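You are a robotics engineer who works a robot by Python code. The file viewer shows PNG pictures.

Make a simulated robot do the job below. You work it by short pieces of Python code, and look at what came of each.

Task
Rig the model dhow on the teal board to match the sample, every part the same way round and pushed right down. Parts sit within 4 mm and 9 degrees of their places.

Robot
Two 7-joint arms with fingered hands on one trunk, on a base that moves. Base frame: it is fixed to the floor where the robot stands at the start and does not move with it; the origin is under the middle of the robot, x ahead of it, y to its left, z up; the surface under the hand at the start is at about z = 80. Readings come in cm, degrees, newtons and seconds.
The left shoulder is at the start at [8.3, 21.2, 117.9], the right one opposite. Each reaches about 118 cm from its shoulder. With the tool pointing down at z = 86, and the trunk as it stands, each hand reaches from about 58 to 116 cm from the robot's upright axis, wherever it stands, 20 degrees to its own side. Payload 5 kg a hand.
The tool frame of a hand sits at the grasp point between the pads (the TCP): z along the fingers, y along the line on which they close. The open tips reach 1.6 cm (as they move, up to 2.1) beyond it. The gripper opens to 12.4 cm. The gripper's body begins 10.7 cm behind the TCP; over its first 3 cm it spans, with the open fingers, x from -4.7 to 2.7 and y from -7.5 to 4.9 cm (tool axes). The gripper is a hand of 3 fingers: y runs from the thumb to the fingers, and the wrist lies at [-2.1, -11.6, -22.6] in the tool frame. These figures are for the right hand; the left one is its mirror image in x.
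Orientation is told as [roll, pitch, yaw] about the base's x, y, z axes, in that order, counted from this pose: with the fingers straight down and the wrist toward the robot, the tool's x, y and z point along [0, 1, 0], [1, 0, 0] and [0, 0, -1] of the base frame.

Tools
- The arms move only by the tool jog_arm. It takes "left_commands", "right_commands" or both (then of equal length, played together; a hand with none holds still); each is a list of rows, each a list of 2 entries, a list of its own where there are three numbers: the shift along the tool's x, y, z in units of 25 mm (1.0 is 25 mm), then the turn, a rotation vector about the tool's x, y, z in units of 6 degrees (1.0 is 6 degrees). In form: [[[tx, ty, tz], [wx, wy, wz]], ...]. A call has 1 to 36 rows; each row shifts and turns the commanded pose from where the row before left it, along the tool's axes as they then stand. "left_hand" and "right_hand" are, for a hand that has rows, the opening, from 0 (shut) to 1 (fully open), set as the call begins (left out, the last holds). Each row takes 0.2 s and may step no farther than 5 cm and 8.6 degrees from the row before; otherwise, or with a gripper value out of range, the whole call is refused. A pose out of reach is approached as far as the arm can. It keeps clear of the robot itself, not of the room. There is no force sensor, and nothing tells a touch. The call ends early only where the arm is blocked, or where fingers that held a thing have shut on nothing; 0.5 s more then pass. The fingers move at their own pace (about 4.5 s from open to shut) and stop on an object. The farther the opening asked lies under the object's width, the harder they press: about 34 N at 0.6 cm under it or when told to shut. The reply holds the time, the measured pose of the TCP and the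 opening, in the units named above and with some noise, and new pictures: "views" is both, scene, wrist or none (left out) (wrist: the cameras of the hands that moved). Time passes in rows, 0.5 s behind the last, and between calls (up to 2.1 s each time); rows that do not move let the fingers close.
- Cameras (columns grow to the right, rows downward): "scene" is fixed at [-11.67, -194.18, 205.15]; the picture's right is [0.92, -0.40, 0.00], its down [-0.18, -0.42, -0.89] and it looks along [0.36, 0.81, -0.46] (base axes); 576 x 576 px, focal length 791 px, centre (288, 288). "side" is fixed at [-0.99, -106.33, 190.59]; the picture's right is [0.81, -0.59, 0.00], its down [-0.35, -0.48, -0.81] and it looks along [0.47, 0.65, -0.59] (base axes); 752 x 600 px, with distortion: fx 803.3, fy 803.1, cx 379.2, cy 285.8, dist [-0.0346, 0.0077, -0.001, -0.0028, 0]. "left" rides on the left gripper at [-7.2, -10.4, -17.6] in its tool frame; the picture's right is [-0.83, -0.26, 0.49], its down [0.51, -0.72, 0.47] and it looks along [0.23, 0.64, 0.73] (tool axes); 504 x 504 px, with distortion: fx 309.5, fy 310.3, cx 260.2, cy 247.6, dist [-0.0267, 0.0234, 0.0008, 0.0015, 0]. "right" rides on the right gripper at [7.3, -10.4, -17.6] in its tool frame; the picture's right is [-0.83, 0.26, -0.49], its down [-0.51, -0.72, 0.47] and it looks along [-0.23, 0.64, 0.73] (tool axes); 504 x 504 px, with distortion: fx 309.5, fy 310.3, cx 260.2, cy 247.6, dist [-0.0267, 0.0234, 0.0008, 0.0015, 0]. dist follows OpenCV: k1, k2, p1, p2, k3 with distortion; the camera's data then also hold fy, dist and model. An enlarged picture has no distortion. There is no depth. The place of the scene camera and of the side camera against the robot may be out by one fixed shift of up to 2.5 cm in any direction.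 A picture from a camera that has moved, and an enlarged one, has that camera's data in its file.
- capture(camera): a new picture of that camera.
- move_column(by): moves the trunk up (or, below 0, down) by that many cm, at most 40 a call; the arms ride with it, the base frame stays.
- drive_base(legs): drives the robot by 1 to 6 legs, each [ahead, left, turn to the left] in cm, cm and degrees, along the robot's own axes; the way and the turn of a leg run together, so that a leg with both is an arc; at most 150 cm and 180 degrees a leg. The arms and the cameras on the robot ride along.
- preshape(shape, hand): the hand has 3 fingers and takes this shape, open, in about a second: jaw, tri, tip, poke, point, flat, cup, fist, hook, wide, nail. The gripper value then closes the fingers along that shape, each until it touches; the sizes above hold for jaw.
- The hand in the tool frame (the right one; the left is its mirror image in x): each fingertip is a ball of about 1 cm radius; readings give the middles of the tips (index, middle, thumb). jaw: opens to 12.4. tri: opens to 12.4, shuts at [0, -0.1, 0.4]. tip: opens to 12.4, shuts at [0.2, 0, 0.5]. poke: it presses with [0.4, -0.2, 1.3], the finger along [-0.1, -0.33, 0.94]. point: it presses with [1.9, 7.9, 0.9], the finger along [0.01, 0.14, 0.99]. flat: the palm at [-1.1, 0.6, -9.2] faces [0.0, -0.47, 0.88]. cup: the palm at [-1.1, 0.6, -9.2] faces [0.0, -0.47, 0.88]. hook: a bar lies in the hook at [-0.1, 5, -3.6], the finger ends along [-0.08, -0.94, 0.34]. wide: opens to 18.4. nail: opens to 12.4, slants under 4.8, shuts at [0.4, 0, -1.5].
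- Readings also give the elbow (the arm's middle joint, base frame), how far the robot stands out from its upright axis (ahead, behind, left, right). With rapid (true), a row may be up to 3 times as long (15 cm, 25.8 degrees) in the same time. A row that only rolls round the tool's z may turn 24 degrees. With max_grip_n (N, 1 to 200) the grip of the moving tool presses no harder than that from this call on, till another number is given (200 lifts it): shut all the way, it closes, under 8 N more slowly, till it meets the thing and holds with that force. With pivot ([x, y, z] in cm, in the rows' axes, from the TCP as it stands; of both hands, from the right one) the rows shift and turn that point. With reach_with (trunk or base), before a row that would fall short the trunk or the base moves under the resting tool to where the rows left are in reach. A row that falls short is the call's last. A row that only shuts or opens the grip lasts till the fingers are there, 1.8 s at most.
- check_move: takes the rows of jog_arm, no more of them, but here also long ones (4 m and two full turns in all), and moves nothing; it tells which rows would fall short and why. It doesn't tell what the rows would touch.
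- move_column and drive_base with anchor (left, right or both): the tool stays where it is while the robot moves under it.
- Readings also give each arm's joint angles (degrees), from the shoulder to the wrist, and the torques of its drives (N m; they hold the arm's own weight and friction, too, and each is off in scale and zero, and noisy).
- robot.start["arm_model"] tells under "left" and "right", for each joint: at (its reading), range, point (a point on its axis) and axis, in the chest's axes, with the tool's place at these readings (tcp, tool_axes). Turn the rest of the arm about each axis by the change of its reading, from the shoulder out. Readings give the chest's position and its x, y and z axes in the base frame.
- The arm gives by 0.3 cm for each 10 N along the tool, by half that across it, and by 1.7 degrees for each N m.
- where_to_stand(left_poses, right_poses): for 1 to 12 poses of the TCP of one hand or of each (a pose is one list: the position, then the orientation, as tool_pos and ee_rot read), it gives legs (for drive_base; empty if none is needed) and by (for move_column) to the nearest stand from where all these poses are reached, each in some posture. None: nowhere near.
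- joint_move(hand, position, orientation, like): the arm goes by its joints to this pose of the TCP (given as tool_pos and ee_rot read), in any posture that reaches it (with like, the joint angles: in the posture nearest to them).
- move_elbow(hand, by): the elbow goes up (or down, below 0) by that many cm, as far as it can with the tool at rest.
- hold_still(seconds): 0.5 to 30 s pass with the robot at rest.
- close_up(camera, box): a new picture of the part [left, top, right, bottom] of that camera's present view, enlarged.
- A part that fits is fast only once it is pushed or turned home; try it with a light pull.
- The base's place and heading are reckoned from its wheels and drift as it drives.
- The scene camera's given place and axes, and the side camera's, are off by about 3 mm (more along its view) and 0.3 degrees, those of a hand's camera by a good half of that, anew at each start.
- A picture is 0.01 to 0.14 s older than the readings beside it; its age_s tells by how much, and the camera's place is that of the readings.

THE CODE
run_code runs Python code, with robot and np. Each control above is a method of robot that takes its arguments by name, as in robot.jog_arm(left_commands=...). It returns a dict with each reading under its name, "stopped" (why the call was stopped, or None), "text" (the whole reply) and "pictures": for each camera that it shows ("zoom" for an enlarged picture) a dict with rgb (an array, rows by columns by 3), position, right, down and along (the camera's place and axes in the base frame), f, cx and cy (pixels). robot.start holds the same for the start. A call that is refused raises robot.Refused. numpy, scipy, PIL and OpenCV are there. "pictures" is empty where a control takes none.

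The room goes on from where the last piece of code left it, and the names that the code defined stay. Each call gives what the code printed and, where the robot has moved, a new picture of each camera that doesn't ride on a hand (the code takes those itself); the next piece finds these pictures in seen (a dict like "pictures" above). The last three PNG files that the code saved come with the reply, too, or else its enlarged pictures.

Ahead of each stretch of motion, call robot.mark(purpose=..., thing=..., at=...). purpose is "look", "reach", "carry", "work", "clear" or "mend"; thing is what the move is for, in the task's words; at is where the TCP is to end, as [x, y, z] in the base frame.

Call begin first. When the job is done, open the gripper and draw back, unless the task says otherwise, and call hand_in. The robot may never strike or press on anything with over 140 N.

Request:
begin()

```text
The code runs in /workdir/runs/start0.
clock: 0.0
left_tool_pos: [82.8, 9.03, 118.19]
left_ee_rot: [0.0, 0.0, 0.0]
left_width: 12.37
left_shape: jaw
left_fingertips: [[-0.95, 7.06, 0.3], [1.57, 7.1, 0.53], [-0.02, -7.21, 0.18]]
left_joint angles: [104.1, 17.6, -32.3, 94.7, 35.1, -115.2, 36.1]
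left_joint torques: [43.44, 1.04, 12.14, 3.82, -0.73, 1.2, -0.08]
left_elbow: [53.33, 34.01, 107.17]
right_tool_pos: [56.95, -39.68, 114.65]
right_ee_rot: [0.0, 0.0, 0.0]
right_width: 12.36
right_shape: jaw
right_fingertips: [[0.9, 7.07, 0.43], [-1.6, 7.18, 0.42], [0.03, -7.2, 0.22]]
right_joint angles: [32.4, 98.8, 22.0, 128.5, 86.7, -74.4, 43.3]
right_joint torques: [17.57, 26.45, 16.14, -4.16, -0.88, 0.75, 0.62]
right_elbow: [11.53, -68.32, 126.78]
trunk travel left (down, up): [-37.4, 19.0]
robot x, y, heading: [0.2, -0.08, -0.2]
stands out: [92.3, 27.9, 42.7, 77.0]
chest position: [6.52, 0.03, 118.93]
chest axes: [[0.8544, 0.0, -0.5196], [0.0, 1.0, 0.0], [0.5196, 0.0, 0.8544]]
at 0 s; pictures: scene, side
```

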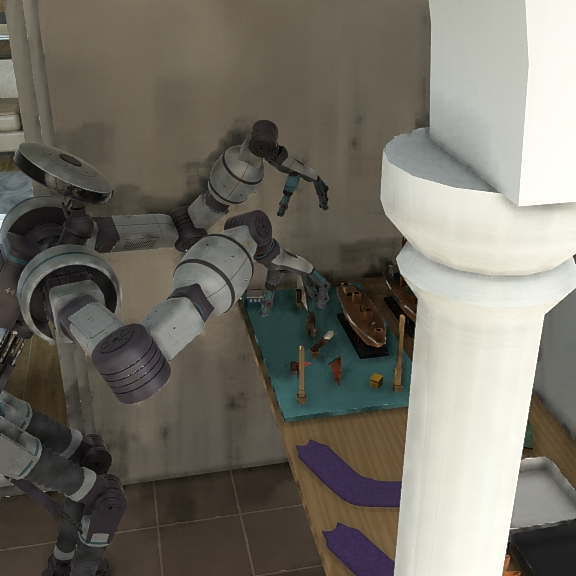

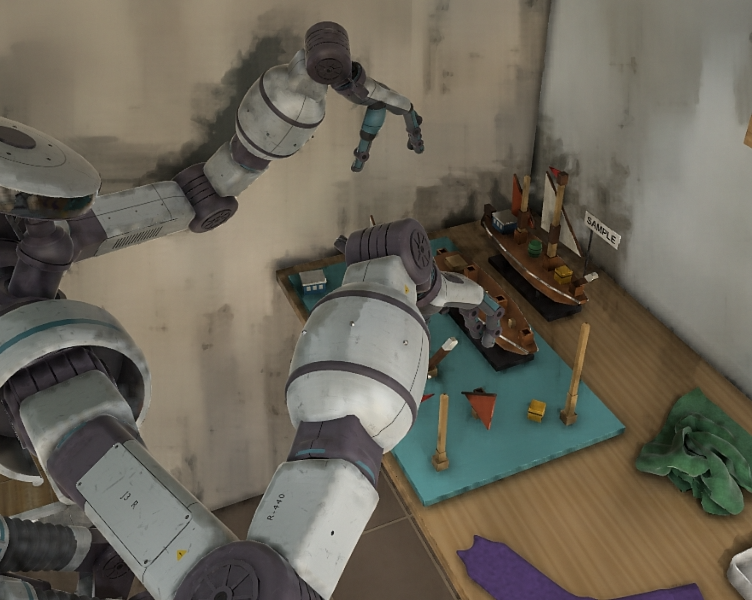

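```python
from PIL import Image
import json
def save(p,name): Image.fromarray(np.asarray(p['rgb']).astype(np.uint8)).save(name)
print(robot.start.keys())
print(robot.start['arm_model'])
for c in ['left','right']:
    r=robot.capture(camera=c)
    p=r['pictures'][c]
    print({k:v for k,v in p.items() if k!='rgb'})
    save(p,c+'0.png')
r=robot.close_up(camera='side',box=[460,140,640,330])
p=r['pictures']['zoom']; print({k:v for k,v in p.items() if k!='rgb'}, p['rgb'].shape)
save(p,'z0.png')
```

```text
dict_keys(['stopped', 'text', 'clock', 'left_tool_pos', 'left_ee_rot', 'left_width', 'left_shape', 'left_fingertips', 'left_joint angles', 'left_joint torques', 'left_elbow', 'right_tool_pos', 'right_ee_rot', 'right_width', 'right_shape', 'right_fingertips', 'right_joint angles', 'right_joint torques', 'right_elbow', 'trunk travel left (down, up)', 'robot x, y, heading', 'stands out', 'chest position', 'chest axes', 'pictures', 'arm_model'])
{'left': {'at': [104.08, 17.6, -32.34, 94.73, 35.07, -115.17, 36.09], 'range': [[-66.0, 170.0], [-23.0, 147.0], [-147.0, 147.0], [2.0, 144.0], [-164.0, 164.0], [-115.0, 115.0], [-172.0, 172.0]], 'point': [[2.0, 12.79, 0.0], [2.0, 21.17, 0.0], [15.27, 25.51, 3.33], [46.06, 33.8, 14.17], [47.59, 27.2, 27.08], [43.85, 11.19, 52.21], [48.96, 11.19, 50.18]], 'axis': [[0.0, -1.0, 0.0], [-0.2432, 0.0, 0.97], [-0.9246, -0.3023, -0.2318], [0.3779, -0.8053, -0.4568], [0.1246, 0.5331, -0.8368], [-0.2178, -0.8081, -0.5473], [-0.9291, 0.0, 0.3698]], 'slides': [False, False, False, False, False, False, False], 'tcp': [65.46, 9.06, 38.96], 'tool_axes': [[0.0, 1.0, -0.0001], [0.8545, 0.0001, 0.5195], [0.5195, -0.0001, -0.8545]]}, 'right': {'at': [32.41, 98.83, 21.99, 128.49, 86.73, -74.45, 43.29], 'range': [[-66.0, 170.0], [-23.0, 147.0], [-147.0, 147.0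], [2.0, 144.0], [-164.0, 164.0], [-115.0, 115.0], [-172.0, 172.0]], 'point': [[2.0, -12.8, 0.0], [2.0, -21.17, 0.0], [0.82, -35.36, 1.86], [0.16, -68.24, 9.11], [8.42, -61.56, 19.09], [23.7, -41.74, 35.69], [28.81, -41.74, 33.66]], 'axis': [[0.0, -1.0, 0.0], [-0.8442, 0.0, -0.536], [-0.0823, -0.9881, 0.1296], [-0.8072, 0.1424, 0.5729], [0.5087, 0.66, 0.5528], [0.2529, -0.7283, 0.6369], [0.9292, -0.0005, -0.3695]], 'slides': [False, False, False, False, False, False, False], 'tcp': [45.31, -39.62, 22.44], 'tool_axes': [[0.0007, 1.0, 0.0003], [0.8543, -0.0008, 0.5197], [0.5197, -0.0001, -0.8543]]}}
{'position': array([ 72.31,   1.91, 135.98]), 'right': array([-0.2619, -0.8299, -0.4927]), 'down': array([-0.7227,  0.5069, -0.4698]), 'along': array([ 0.6396,  0.233 , -0.7324]), 'f': 309.5, 'cx': 260.2, 'cy': 247.6, 'fy': 310.3, 'dist': array([-0.0267,  0.0234,  0.0008,  0.0015,  0.    ]), 'model': 'radial', 'age_s': 0.024}
{'position': array([ 46.59, -32.26, 132.27]), 'right': array([ 0.2603, -0.8306,  0.4924]), 'down': array([-0.7215, -0.5062, -0.4724]), 'along': array([ 0.6417, -0.2323, -0.731 ]), 'f': 309.5, 'cx': 260.2, 'cy': 247.6, 'fy': 310.3, 'dist': array([-0.0267,  0.0234,  0.0008,  0.0015,  0.    ]), 'model': 'radial', 'age_s': 0.021}
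{'position': array([  -0.99, -106.33,  190.59]), 'right': array([ 0.8088, -0.5881,  0.    ]), 'down': array([-0.3488, -0.4797, -0.8051]), 'along': array([ 0.4735,  0.6512, -0.5931]), 'f': 2517.2, 'cx': -162.6, 'cy': 459.3, 'age_s': 0.099} (599, 752, 3)
at 0 s; pictures: left0.png, right0.png, z0.png
```

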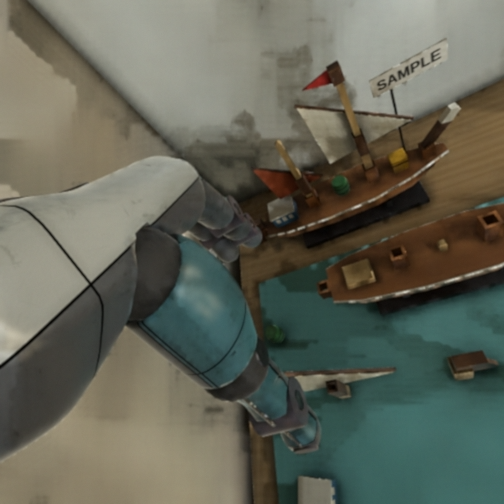

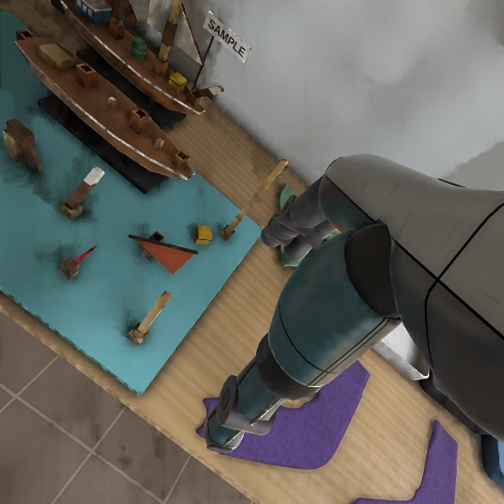

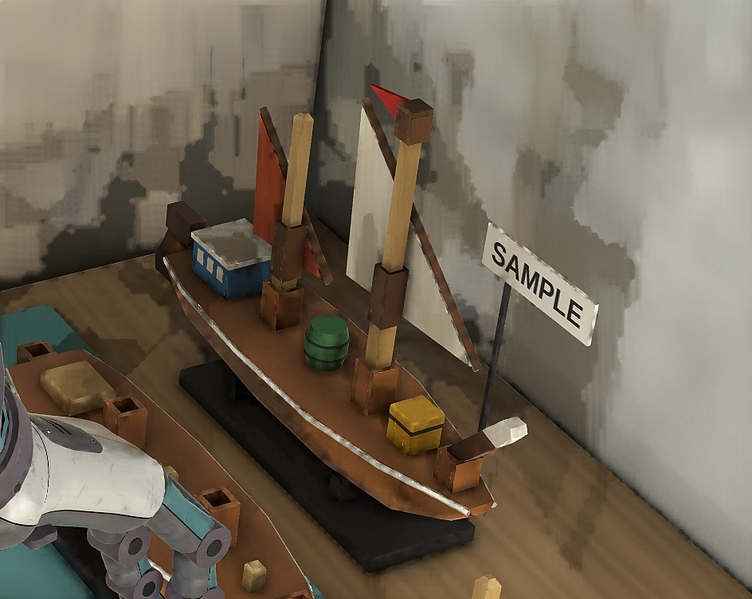

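```python
Z={}
def zoom(cam,box,name):
    r=robot.close_up(camera=cam,box=box)
    p=r['pictures']['zoom']; Z[name]=p; save(p,name+'.png'); 
    return p
zoom('left',[240,30,480,270],'l_s')
zoom('left',[250,260,500,504],'l_p')
zoom('left',[310,160,504,354],'l_h')
print(Z['l_h']['rgb'].shape)
```

```text
(504, 504, 3)
at 0 s; pictures: l_s.png, l_p.png, l_h.png
```

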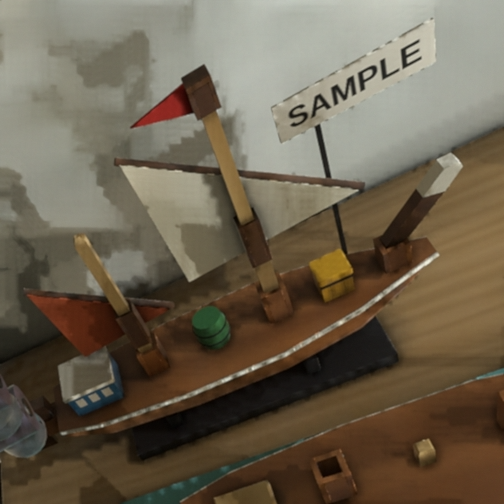

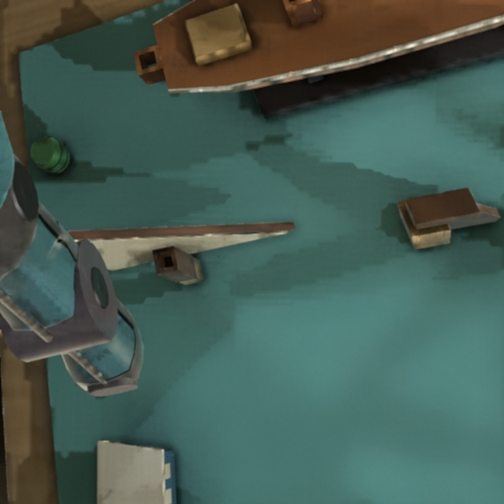

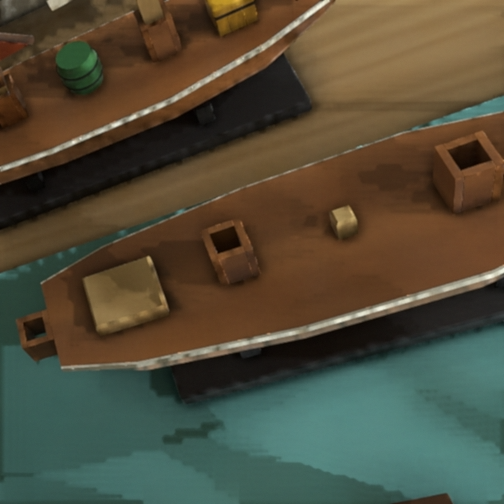

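```python
zoom('right',[0,0,240,240],'r_h')
zoom('right',[40,150,220,350],'r_p')
zoom('right',[170,140,310,280],'r_p2')
```

```text
at 0 s; pictures: r_h.png, r_p.png, r_p2.png
```

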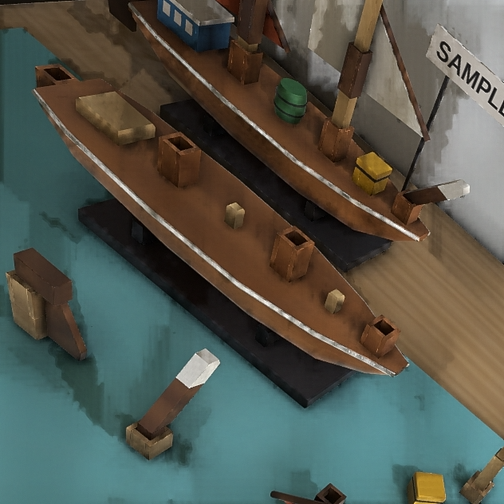

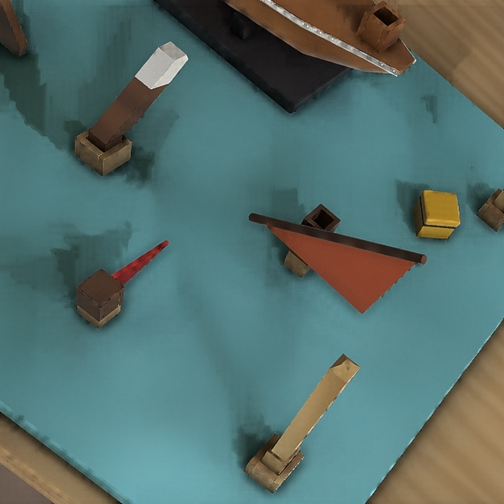

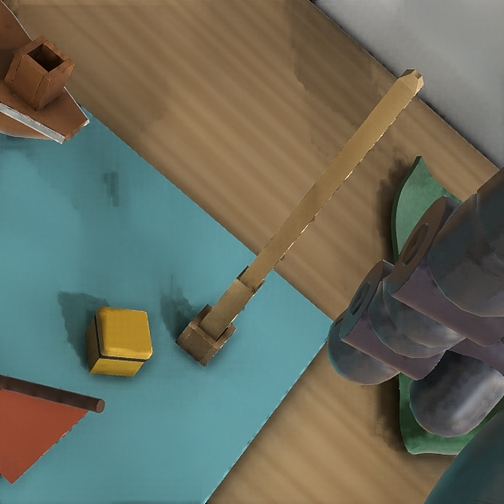

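```python
zoom('side',[410,310,610,490],'s_p')
zoom('scene',[240,250,420,430],'c_p')
zoom('side',[270,200,390,320],'s_p2')
```

```text
at 0 s; pictures: s_p.png, c_p.png, s_p2.png
```

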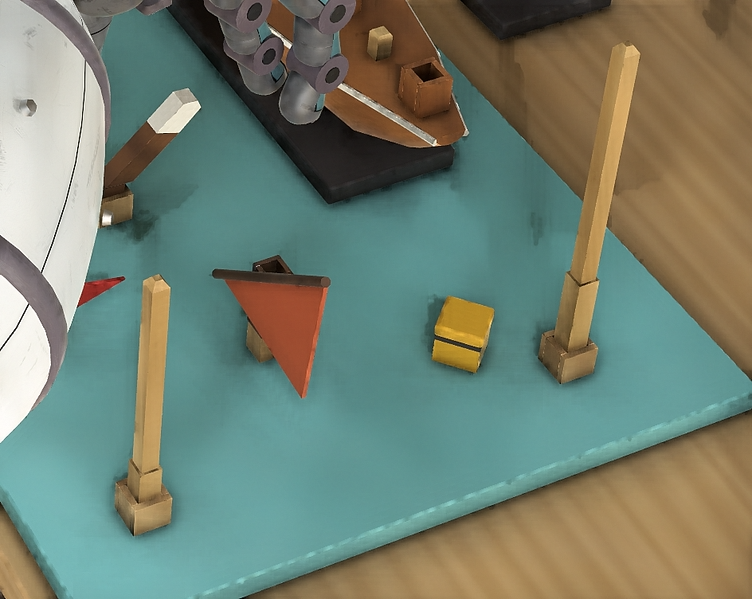

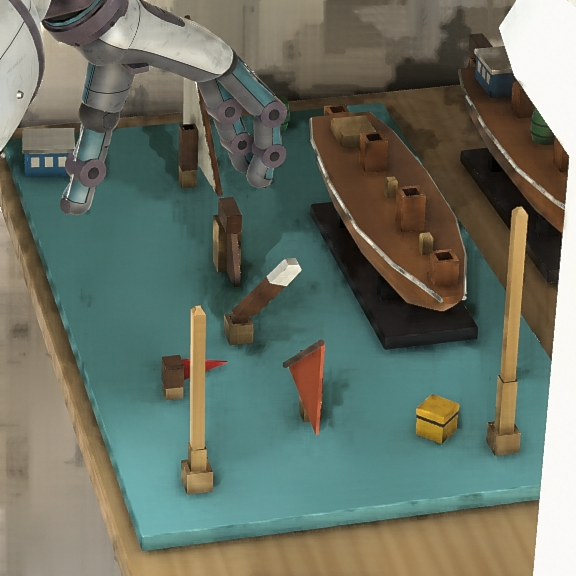

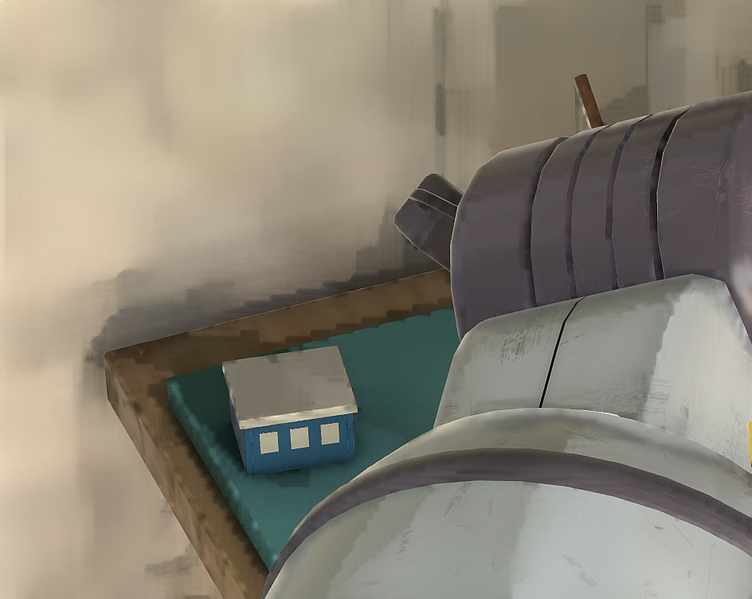

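```python
zoom('side',[470,165,570,265],'s_s1')
zoom('side',[520,225,620,325],'s_s2')
zoom('side',[520,155,620,255],'s_s3')
```

```text
at 0 s; pictures: s_s1.png, s_s2.png, s_s3.png
```

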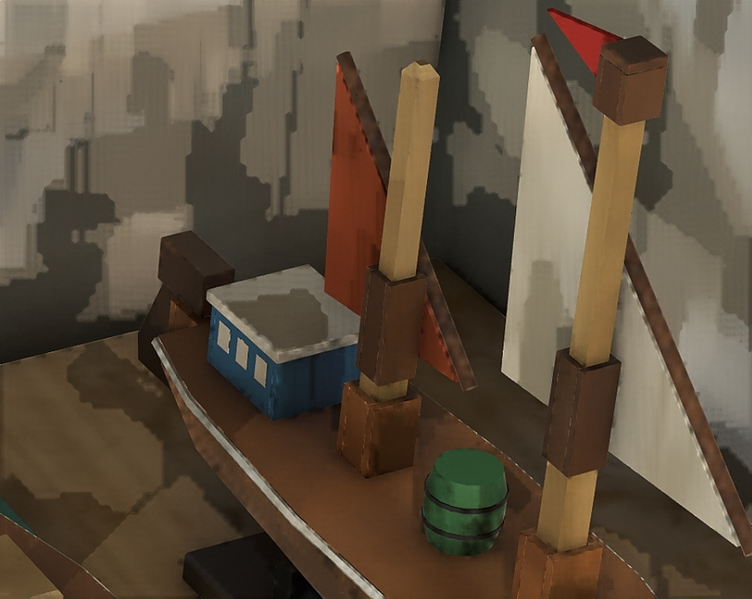

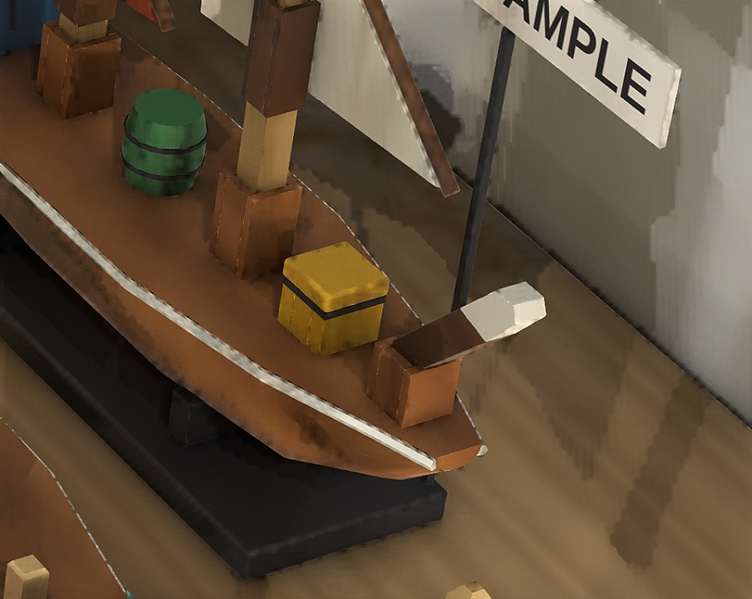

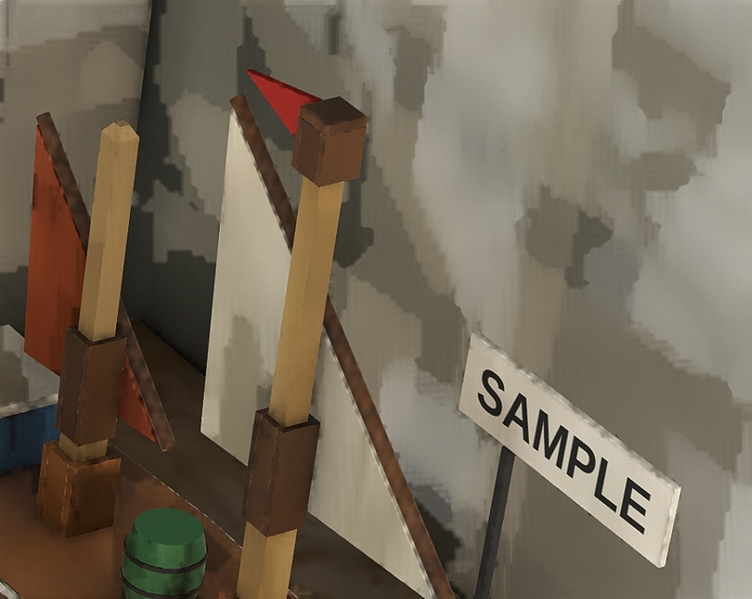

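```python
zoom('left',[245,135,345,245],'l_s1')
zoom('left',[325,115,425,215],'l_s2')
zoom('left',[385,90,475,180],'l_s3')
```

```text
at 0 s; pictures: l_s1.png, l_s2.png, l_s3.png
```

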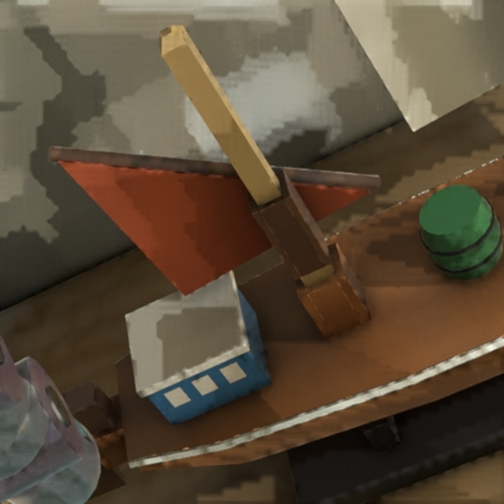

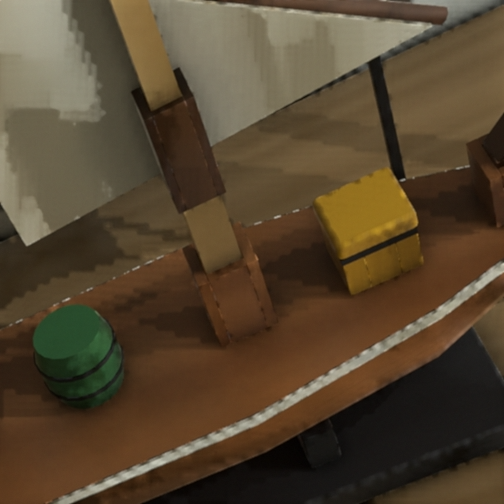

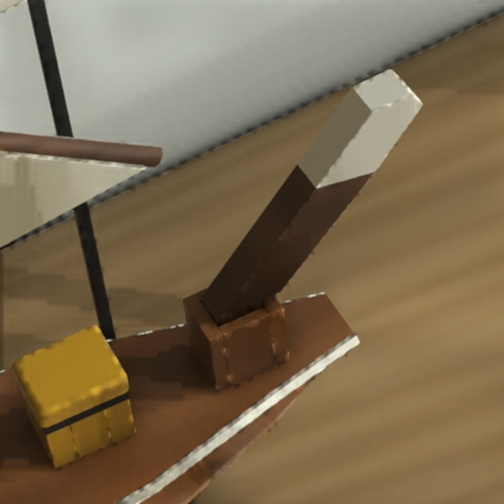

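```python
zoom('right',[10,20,105,105],'r_h1')
zoom('right',[100,90,200,185],'r_h2')
zoom('right',[0,110,84,194],'r_rud')
```

```text
at 0 s; pictures: r_h1.png, r_h2.png, r_rud.png
```

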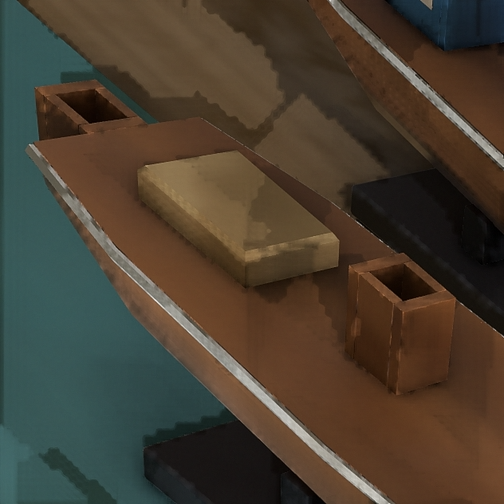

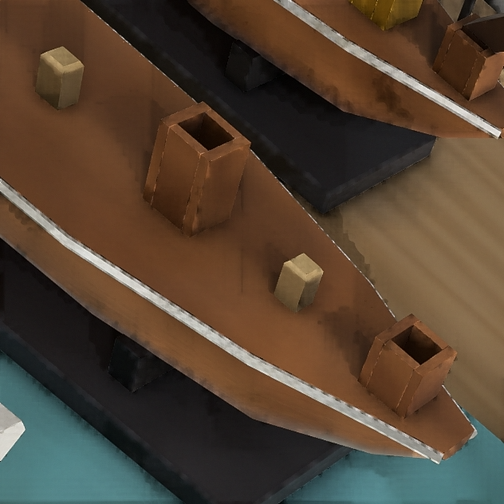

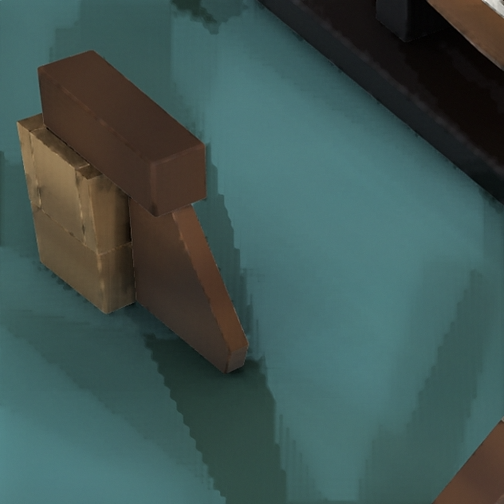

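```python
import cv2
def ray(p,u,v):
    fy=p.get('fy',p['f'])
    if p.get('dist') is not None:
        K=np.array([[p['f'],0,p['cx']],[0,fy,p['cy']],[0,0,1]])
        x,y=cv2.undistortPoints(np.array([[[u,v]]],float),K,np.array(p['dist'],float))[0,0]
    else:
        x=(u-p['cx'])/p['f']; y=(v-p['cy'])/fy
    d=np.array(p['right'])*x+np.array(p['down'])*y+np.array(p['along'])
    return np.array(p['position'],float), d/np.linalg.norm(d)
def proj(p,X):
    X=np.atleast_2d(np.array(X,float))-np.array(p['position'])
    z=X@np.array(p['along']); x=X@np.array(p['right'])/z; y=X@np.array(p['down'])/z
    if p.get('dist') is not None:
        k1,k2,p1,p2,k3=p['dist']; r2=x*x+y*y; f=1+k1*r2+k2*r2*r2+k3*r2**3
        x,y=x*f+2*p1*x*y+p2*(r2+2*x*x), y*f+p1*(r2+2*y*y)+2*p2*x*y
    return np.squeeze(np.stack([p['f']*x+p['cx'],p.get('fy',p['f'])*y+p['cy']],-1))
def onz(p,u,v,z):
    o,d=ray(p,u,v); return o+d*(z-o[2])/d[2]
def tri(*obs):
    A=np.zeros((3,3)); b=np.zeros(3); rs=[]
    for p,u,v in obs:
        if isinstance(p,str): p=Z[p]
        o,d=ray(p,u,v); M=np.eye(3)-np.outer(d,d); A+=M; b+=M@o; rs.append((o,M))
    X=np.linalg.solve(A,b)
    return X,[round(float(np.linalg.norm(M@(X-o))),2) for o,M in rs]
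np.set_printoptions(precision=2,suppress=True)
zoom('scene',[330,270,426,366],'c_h')
zoom('scene',[270,310,366,410],'c_p1')
zoom('scene',[240,260,336,356],'c_p2')
for k in ['c_h','s_s1','l_s1','r_h1','r_rud']: print(k,Z[k]['f'],Z[k]['cx'],Z[k]['cy'])
```

```text
c_h 4747.6 -252.0 108.0
s_s1 4792.1 -467.1 723.0
l_s1 1415.1 92.6 515.8
r_h1 1628.4 1329.9 1233.2
r_rud 1830.6 1556.1 822.2
at 0 s; pictures: c_h.png, c_p1.png, c_p2.png
```

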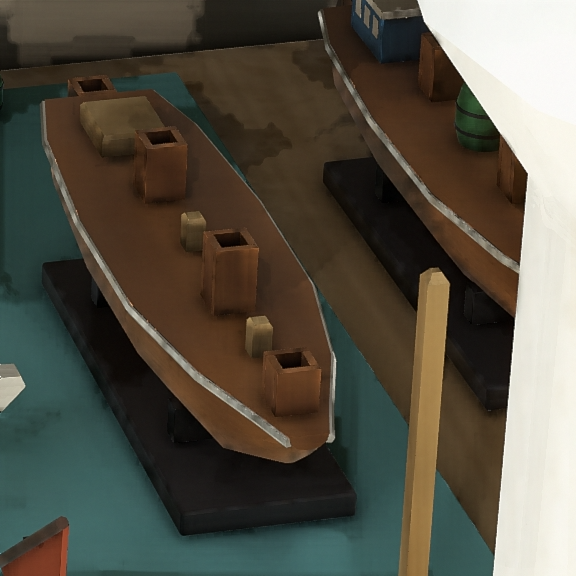

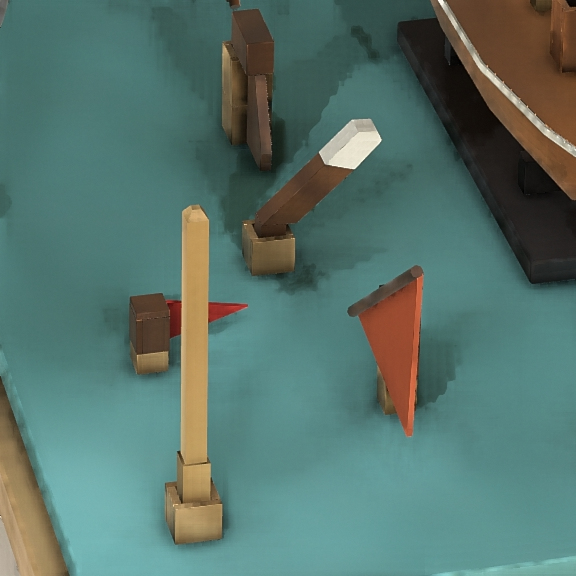

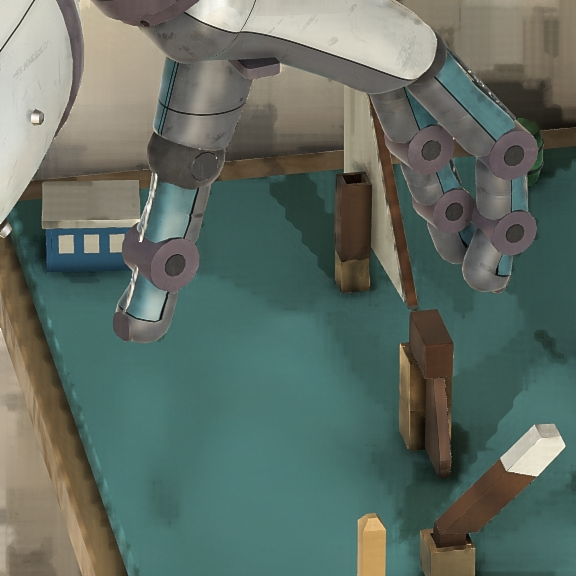

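```python
zoom('right',[40,150,124,234],'r_bow')
zoom('right',[40,220,124,304],'r_pen')
zoom('right',[120,210,220,294],'r_sail')
```

```text
at 0 s; pictures: r_bow.png, r_pen.png, r_sail.png
```

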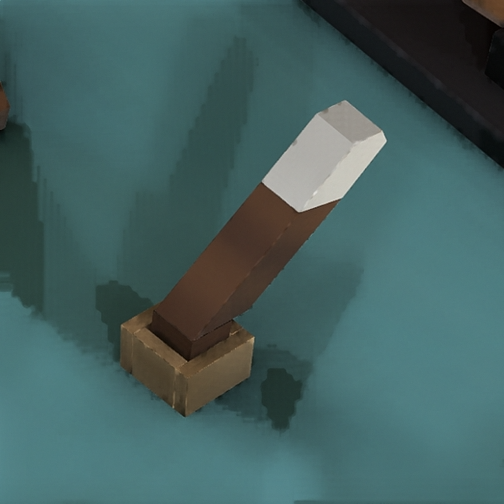

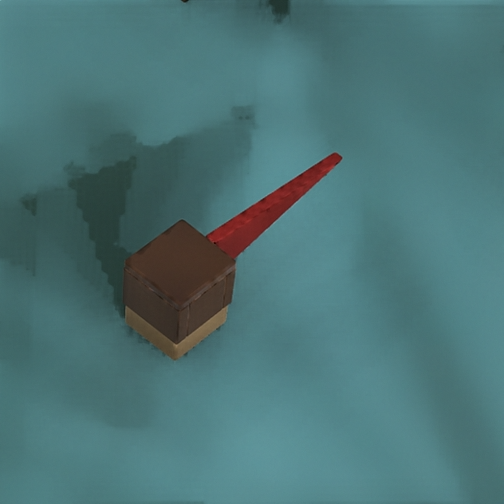

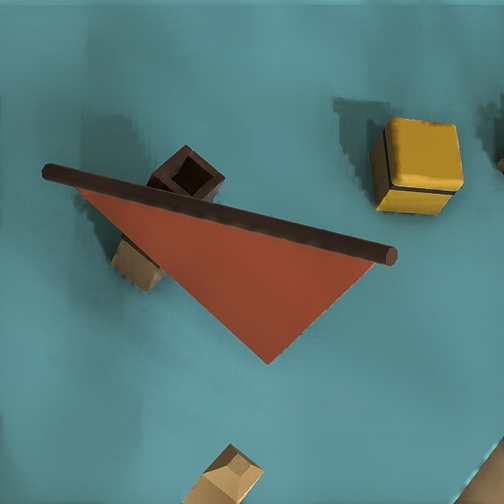

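```python
zoom('left',[290,330,400,440],'l_sail')
zoom('left',[420,322,504,406],'l_rud')
zoom('left',[312,220,416,320],'l_h1')
```

```text
at 0 s; pictures: l_sail.png, l_rud.png, l_h1.png
```

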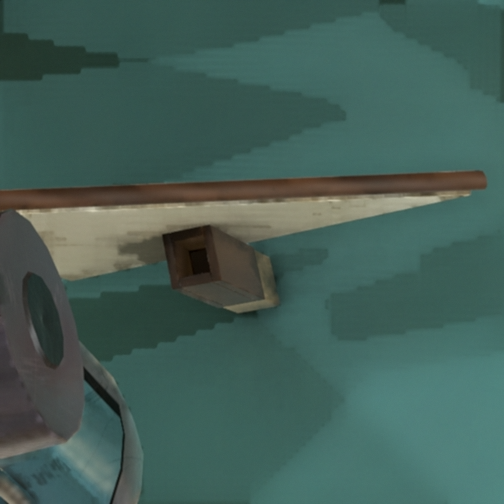

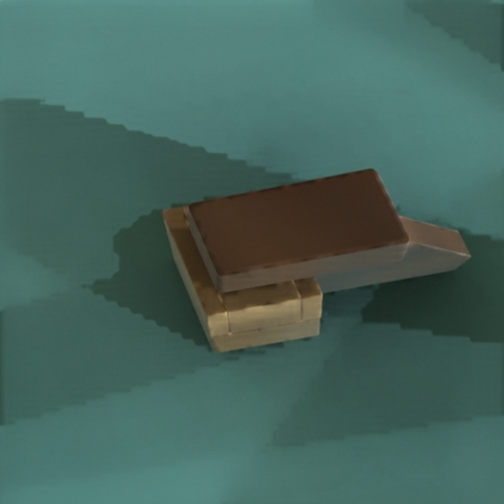

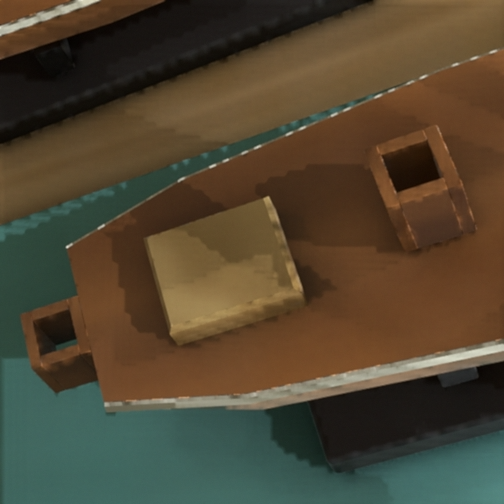

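```python
P={
'mz_fs':[('l_h1',372,144),('r_h1',403,253),('c_h',177,126)],
'mz_fb':[('l_h1',438,124),('r_h1',456,298),('c_h',187,144)],
'mz_nb':[('l_h1',457,183),('r_h1',401,311),('c_h',146,148)],
'mz_ns':[('l_h1',390,203),('r_h1',349,265),('c_h',136,130)],
'st_fs':[('l_h1',22,314),('r_h1',96,80),('c_h',108,75)],
'st_ns':[('l_h1',32,368),('r_h1',35,88),('c_h',68,79)],
'ru_fl':[('l_rud',188,205),('r_rud',93,50),('c_p1',258,9)],
'ru_fr':[('l_rud',375,168),('r_rud',205,143),('c_p1',274,41)],
'ru_nr':[('l_rud',409,241),('r_rud',152,163),('c_p1',246,43)],
'ru_nl':[('l_rud',218,277),('r_rud',38,68),('c_p1',232,12)],
}
for k,o in P.items():
    print(k,tri(*o[:2]),tri(*o))
print('mizzen tip',tri(('r_sail',240,464),('c_p1',195,208),('s_p',156,278)))
print('main tip',tri(('r_p2',415,76),('c_h',433,271),('s_p',626,45)))
print('pen tip',tri(('r_pen',339,156),('c_p1',248,306),('s_p',124,278)))
print('stand corner',tri(('r_p',292,113),('c_h',184,534),('s_p',331,204)))
print('board corner',tri(('c_p',144,550),('side_',0,0)) if 0 else '')
```

```text
mz_fs (array([96.29, -3.15, 93.43]), [0.1, 0.1]) (array([96.75, -3.11, 92.47]), [0.26, 0.58, 0.59])
mz_fb (array([95.99, -5.09, 93.25]), [0.01, 0.01]) (array([96.33, -5.08, 92.42]), [0.18, 0.53, 0.58])
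mz_nb (array([94.04, -4.5 , 93.14]), [0.03, 0.03]) (array([94.31, -4.48, 92.33]), [0.21, 0.52, 0.59])
mz_ns (array([94.35, -2.6 , 93.32]), [0.08, 0.08]) (array([94.71, -2.55, 92.4 ]), [0.25, 0.57, 0.61])
st_fs (array([99.06,  9.24, 90.  ]), [0.0, 0.0]) (array([99.52,  9.49, 89.02]), [0.15, 0.56, 0.59])
st_ns (array([97.06,  9.74, 89.94]), [0.0, 0.0]) (array([97.41,  9.99, 88.99]), [0.18, 0.56, 0.64])
ru_fl (array([81.04, -2.13, 89.06]), [0.01, 0.01]) (array([81.27, -2.05, 88.01]), [0.17, 0.62, 0.53])
ru_fr (array([80.29, -5.54, 89.07]), [0.0, 0.0]) (array([80.53, -5.52, 88.  ]), [0.2, 0.63, 0.53])
ru_nr (array([78.9 , -5.21, 89.04]), [0.01, 0.01]) (array([79.09, -5.18, 88.02]), [0.18, 0.61, 0.52])
ru_nl (array([79.64, -1.82, 89.05]), [0.03, 0.03]) (array([79.86, -1.73, 87.98]), [0.17, 0.63, 0.53])
mizzen tip (array([ 63.19, -34.67,  97.77]), [0.28, 0.74, 0.95])
main tip (array([ 89.52, -40.48, 104.23]), [0.48, 0.88, 0.89])
pen tip (array([ 72.09, -21.96,  82.82]), [0.41, 0.78, 1.11])
stand corner (array([ 88.13, -22.43,  80.45]), [0.42, 0.89, 1.11])
board corner
at 0 s; pictures: none, as the robot has not moved
```

```python
for k in ['r_h','r_p','r_p2','r_h1','r_h2','l_s','l_p','l_h']: print(k,Z[k]['position'],np.round(Z[k]['along'],4).tolist(),np.round(Z[k]['right'],4).tolist())
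r=robot.capture(camera='right'); print(r.keys()); print(r['text'])
zoom('left',[245,295,329,379],'l_bar')
zoom('left',[275,420,359,504],'l_cab')
zoom('left',[420,190,504,274],'l_h2')
```

```text
r_h [ 46.59 -32.26 132.27] [0.6417, -0.2323, -0.731] [0.2603, -0.8306, 0.4924]
r_p [ 46.59 -32.26 132.27] [0.6417, -0.2323, -0.731] [0.2603, -0.8306, 0.4924]
r_p2 [ 46.59 -32.26 132.27] [0.6417, -0.2323, -0.731] [0.2603, -0.8306, 0.4924]
r_h1 [ 46.59 -32.26 132.27] [0.6417, -0.2323, -0.731] [0.2603, -0.8306, 0.4924]
r_h2 [ 46.59 -32.26 132.27] [0.6417, -0.2323, -0.731] [0.2603, -0.8306, 0.4924]
l_s [ 72.31   1.91 135.98] [0.6396, 0.233, -0.7324] [-0.2619, -0.8299, -0.4927]
l_p [ 72.31   1.91 135.98] [0.6396, 0.233, -0.7324] [-0.2619, -0.8299, -0.4927]
l_h [ 72.31   1.91 135.98] [0.6396, 0.233, -0.7324] [-0.2619, -0.8299, -0.4927]
dict_keys(['stopped', 'text', 'taken', 'pictures'])
taken
at 0 s; pictures: l_bar.png, l_cab.png, l_h2.png
```

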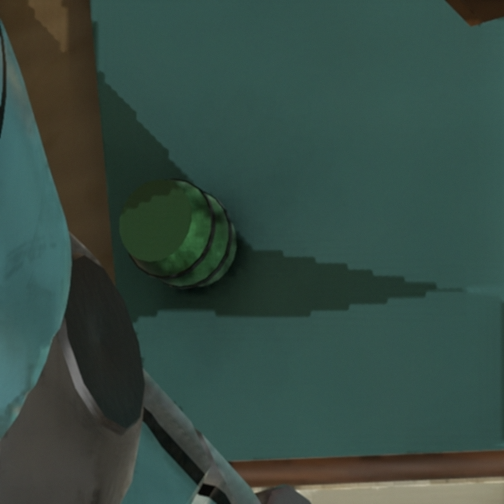

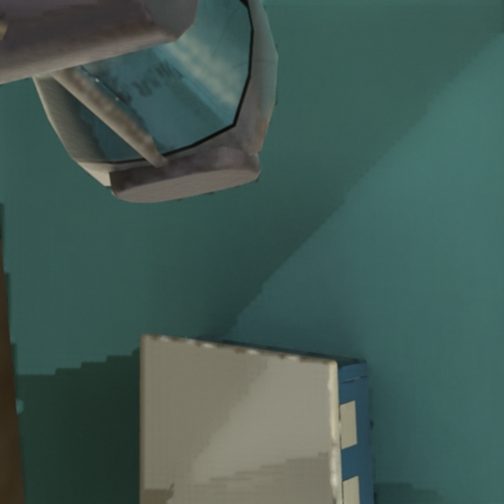

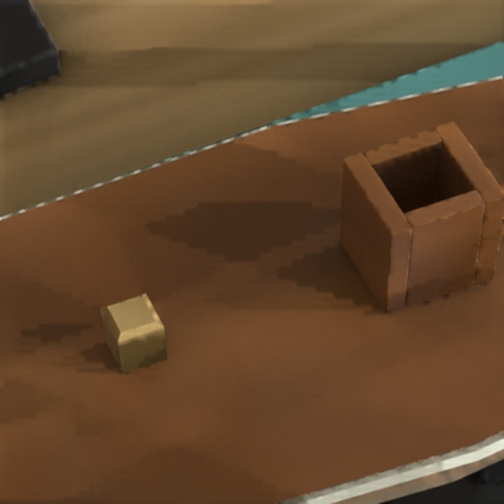

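```python
zoom('right',[105,275,189,359],'r_miz')
zoom('right',[180,185,264,269],'r_cr')
zoom('side',[500,345,625,445],'s_cr')
```

```text
at 0 s; pictures: r_miz.png, r_cr.png, s_cr.png
```

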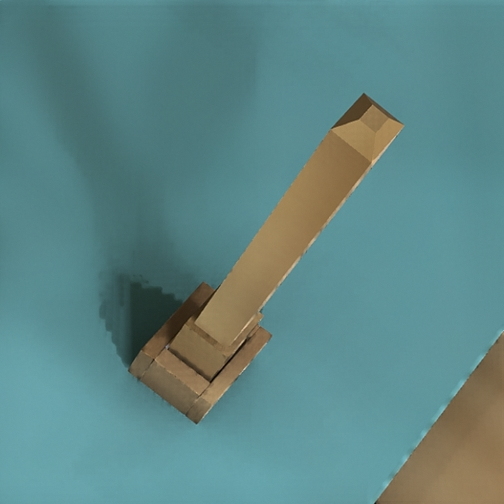

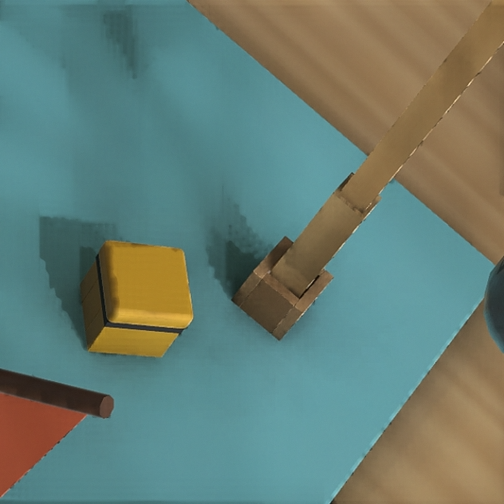

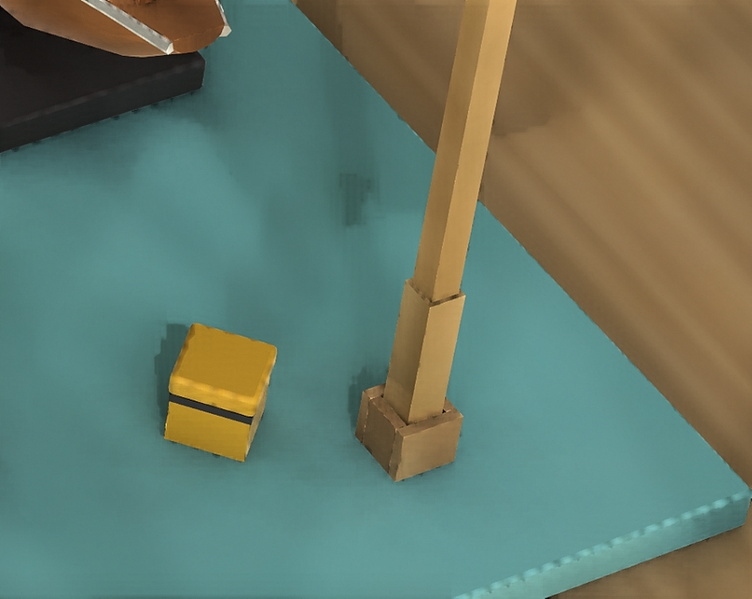

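```python
from scipy.optimize import least_squares
from scipy.spatial.transform import Rotation as Rot
CAM={'l':'left','r':'right','s':'side','c':'scene'}
P.update({
'miz_tip':[('r_miz',376,116),('c_p1',195,207),('s_p',156,277)],
'main_tip':[('r_p2',416,76),('c_h',433,270),('s_p',626,45)],
'pen_tip':[('r_pen',339,156),('c_p1',248,306),('s_p',124,278)],
'stand_c':[('r_p',292,113),('c_h',184,534),('s_p',331,204)],
'scab_fs':[('s_s1',309,265),('l_s1',125,316)],
'scab_ns':[('s_s1',207,291),('l_s1',136,389)],
'scab_nb':[('s_s1',275,352),('l_s1',247,343),('c_h',381,12)],
'smiz_tip':[('s_s1',420,64),('l_s1',170,32)],
'spen_tip':[('s_s3',248,70),('l_s',131,127)],
'sign_tl':[('s_s3',472,332),('l_s',272,106)],
'sign_br':[('s_s3',663,567),('l_s',436,63)],
'ssail_c':[('s_s3',201,431),('l_s2',27,245)],
'sred_c':[('s_s1',325,291),('l_s1',183,295)],
'mn_fs':[('l_h2',343,158),('r_h2',205,101),('c_h',247,227)],
'mn_fb':[('l_h2',454,122),('r_h2',250,145),('c_h',258,248)],
'mn_ns':[('l_h2',393,232),('r_h2',159,123),('c_h',203,231)],
'mn_nb':[('r_h2',204,168),('c_h',214,253)],
'bw_fs':[('r_h2',412,313),('c_h',307,348),('s_p',436,56)],
'bw_fb':[('r_h2',458,353),('c_h',321,369),('s_p',453,77)],
'bw_nb':[('r_h2',421,379),('c_h',275,373),('s_p',417,88)],
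'bw_ns':[('r_h2',376,336),('c_h',263,351),('s_p',401,66)],
'hold_nr':[('r_cr',279,339),('s_cr',395,481),('c_p',496,456)],
'hold2_nr':[('r_miz',197,424),('s_p',135,535),('c_p1',176,544)],
'red_c':[('r_sail',268,365),('s_p',303,398),('c_p1',409,437)],
'bow_w':[('r_bow',262,182),('s_p',147,121),('c_p1',319,153)],
'bow_t':[('r_bow',386,139),('s_p',201,106),('c_p1',381,138)],
'cab_fl':[('l_cab',142,335),('s_p2',337,346),('c_p2',139,181)],
'cab_fr':[('l_cab',334,360),('s_p2',357,404)],
'yard_lo':[('l_sail',485,180),('c_p2',413,307)],
'peg1':[('l_h2',131,313),('r_h2',60,56),('c_h',193,215)],
'peg2':[('r_h2',303,264),('c_h',259,320),('s_p',380,30)],
})
CAL={c:np.zeros(6) for c in CAM.values()}; CAL['shift']=np.zeros(3)
POSE={}  # per-stop corrections
def camof(n): return CAM[n[0]]
def stopkey(n): return (camof(n),)+tuple(np.round(Z[n]['position'],2))
def cp(n,cal=None,pose=None):
    cal=cal or CAL; pose=POSE if pose is None else pose
    p=Z[n]; c=camof(n); q=dict(p)
    R=np.array([p['right'],p['down'],p['along']],float).T
    U,_,Vt=np.linalg.svd(R); R=U@Vt
    pos=np.array(p['position'],float)+R@cal[c][:3]
    if c in('side','scene'): pos=pos+cal['shift']
    R2=R@Rot.from_rotvec(np.radians(cal[c][3:])).as_matrix()
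    k=stopkey(n)
    if k in pose:
        pos=pos+pose[k][:3]; R2=Rot.from_rotvec(np.radians(pose[k][3:])).as_matrix()@R2
    q.update(position=pos,right=R2[:,0],down=R2[:,1],along=R2[:,2]); return q
def T(*obs): return tri(*[(cp(n),u,v) for n,u,v in obs])
def OZ(n,u,v,z): return onz(cp(n),u,v,z)
def BA(verbose=True,sp=0.04,sr=0.08):
    global CAL,POSE
    names=sorted({o[0] for v in P.values() for o in v})
    stops=sorted({stopkey(n) for n in names if n[0] in 'lr'})
    cs=['left','right','side','scene']
    def unpack(x):
        cal={c:x[6*i:6*i+6] for i,c in enumerate(cs)}; cal['shift']=x[24:27]
        pose={k:x[27+6*i:33+6*i] for i,k in enumerate(stops)}
        return cal,pose
    sig=np.r_[[.17]*6,[.17]*6,[.3,.3,.6,.3,.3,.3]*2,[1.5]*3,([sp]*3+[sr]*3)*len(stops)]
    def res(x,det=False):
        cal,pose=unpack(x); C={n:cp(n,cal,pose) for n in names}; out=[]; D={}
        for k,o in P.items():
            X,_=tri(*[(C[n],u,v) for n,u,v in o])
            A=np.zeros((3,3)); b=np.zeros(3)
            for n,u,v in o:
                oo,d=ray(C[n],u,v); w=(C[n]['f']/np.linalg.norm(X-oo))**2; M=w*(np.eye(3)-np.outer(d,d)); A+=M; b+=M@oo
            X=np.linalg.solve(A,b)
            e=[proj(C[n],X)-[u,v] for n,u,v in o]; D[k]=(X,np.round([np.linalg.norm(a) for a in e],1))
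            out+=[a/1.5 for a in e]
        if det: return D
        return np.r_[np.concatenate(out),x/sig]
    x0=np.r_[np.concatenate([CAL[c] for c in cs]),CAL['shift'],np.concatenate([POSE.get(k,np.zeros(6)) for k in stops])]
    s=least_squares(res,x0,loss='soft_l1',f_scale=2)
    CAL,POSE=unpack(s.x); D=res(s.x,True)
    print(CAL)
    if verbose:
        for k,v in D.items(): print(k,*v)
    return D
D=BA()
```

```text
{'left': array([ 0.01,  0.02,  0.07,  0.02, -0.07, -0.09]), 'right': array([ 0.05,  0.01, -0.05,  0.05,  0.02,  0.02]), 'side': array([-0.09, -0.05, -0.16, -0.1 , -0.17,  0.1 ]), 'scene': array([0.05, 0.02, 0.17, 0.09, 0.25, 0.29]), 'shift': array([-0.45,  1.48,  0.57])}
mz_fs [96.48 -3.12 93.38] [1.4 4.2 1.6]
mz_fb [96.09 -5.04 93.29] [0.5 0.6 0.3]
mz_nb [94.1  -4.46 93.21] [0.7 1.  0.9]
mz_ns [94.47 -2.57 93.32] [1.3 2.5 0.6]
st_fs [99.17  9.28 90.03] [1.3 1.  1.5]
st_ns [97.09  9.76 90.03] [0.3 1.1 0.3]
ru_fl [81.13 -2.1  89.08] [0.2 0.8 0.4]
ru_fr [80.4  -5.51 89.06] [0.1 0.5 0.5]
ru_nr [78.99 -5.18 89.06] [0.4 1.1 1.1]
ru_nl [79.73 -1.78 89.06] [1.1 1.8 0.2]
miz_tip [ 62.36 -34.33  99.4 ] [0.6 0.7 0.9]
main_tip [ 88.52 -39.97 105.33] [0.6 0.2 0.9]
pen_tip [ 71.04 -21.99  84.68] [0.1 0.3 0.2]
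stand_c [ 86.92 -22.38  82.14] [0.6 0.4 0.8]
scab_fs [120.9   11.39  91.36] [0.6 0.7]
scab_ns [116.19  12.22  91.5 ] [1.5 1.6]
scab_nb [114.8    6.88  91.78] [0.3 0.1 0.3]
smiz_tip [116.47   2.73 105.74] [0.5 0.6]
spen_tip [115.19  -4.12 111.37] [0.1 0.2]
sign_tl [117.16 -14.06 104.81] [0.6 1.6]
sign_br [115.21 -24.93 101.59] [0.7 2.3]
ssail_c [116.31  -3.27  95.53] [0.5 0.5]
sred_c [118.8    8.37  92.4 ] [0.1 0.2]
mn_fs [ 94.18 -14.59  93.62] [1.4 1.4 0.6]
mn_fb [ 93.67 -16.67  93.58] [0.5 0.9 0.6]
mn_ns [ 92.02 -14.15  93.61] [1.7 2.7 1.3]
mn_nb [ 91.41 -16.19  93.5 ] [1.9 2. ]
bw_fs [ 92.12 -24.35  92.42] [0.7 1.8 2.1]
bw_fb [ 91.56 -26.47  92.5 ] [0.2 0.6 0.6]
bw_nb [ 89.28 -26.    92.54] [0.4 1.1 1.8]
bw_ns [ 89.89 -23.91  92.51] [0.7 0.4 0.6]
hold_nr [ 87.37 -40.82  81.94] [1.1 1.2 1. ]
hold2_nr [ 61.03 -35.24  82.01] [1.5 1.7 0.5]
red_c [ 73.45 -34.51  84.01] [1.  0.7 0.7]
bow_w [ 78.49 -14.77  87.7 ] [0.5 0.4 0.7]
bow_t [ 81.02 -16.6   88.89] [0.5 1.1 0.7]
cab_fl [75.61 24.37 85.17] [0.2 0.5 0.4]
cab_fr [73.88 19.9  85.25] [0.7 0.7]
yard_lo [83.15  4.94 85.22] [0.2 0.2]
peg1 [94.06 -9.54 91.87] [1.1 1.5 0.6]
peg2 [ 91.78 -20.24  91.86] [0.2 0.1 0.4]
at 0 s; pictures: none, as the robot has not moved
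```

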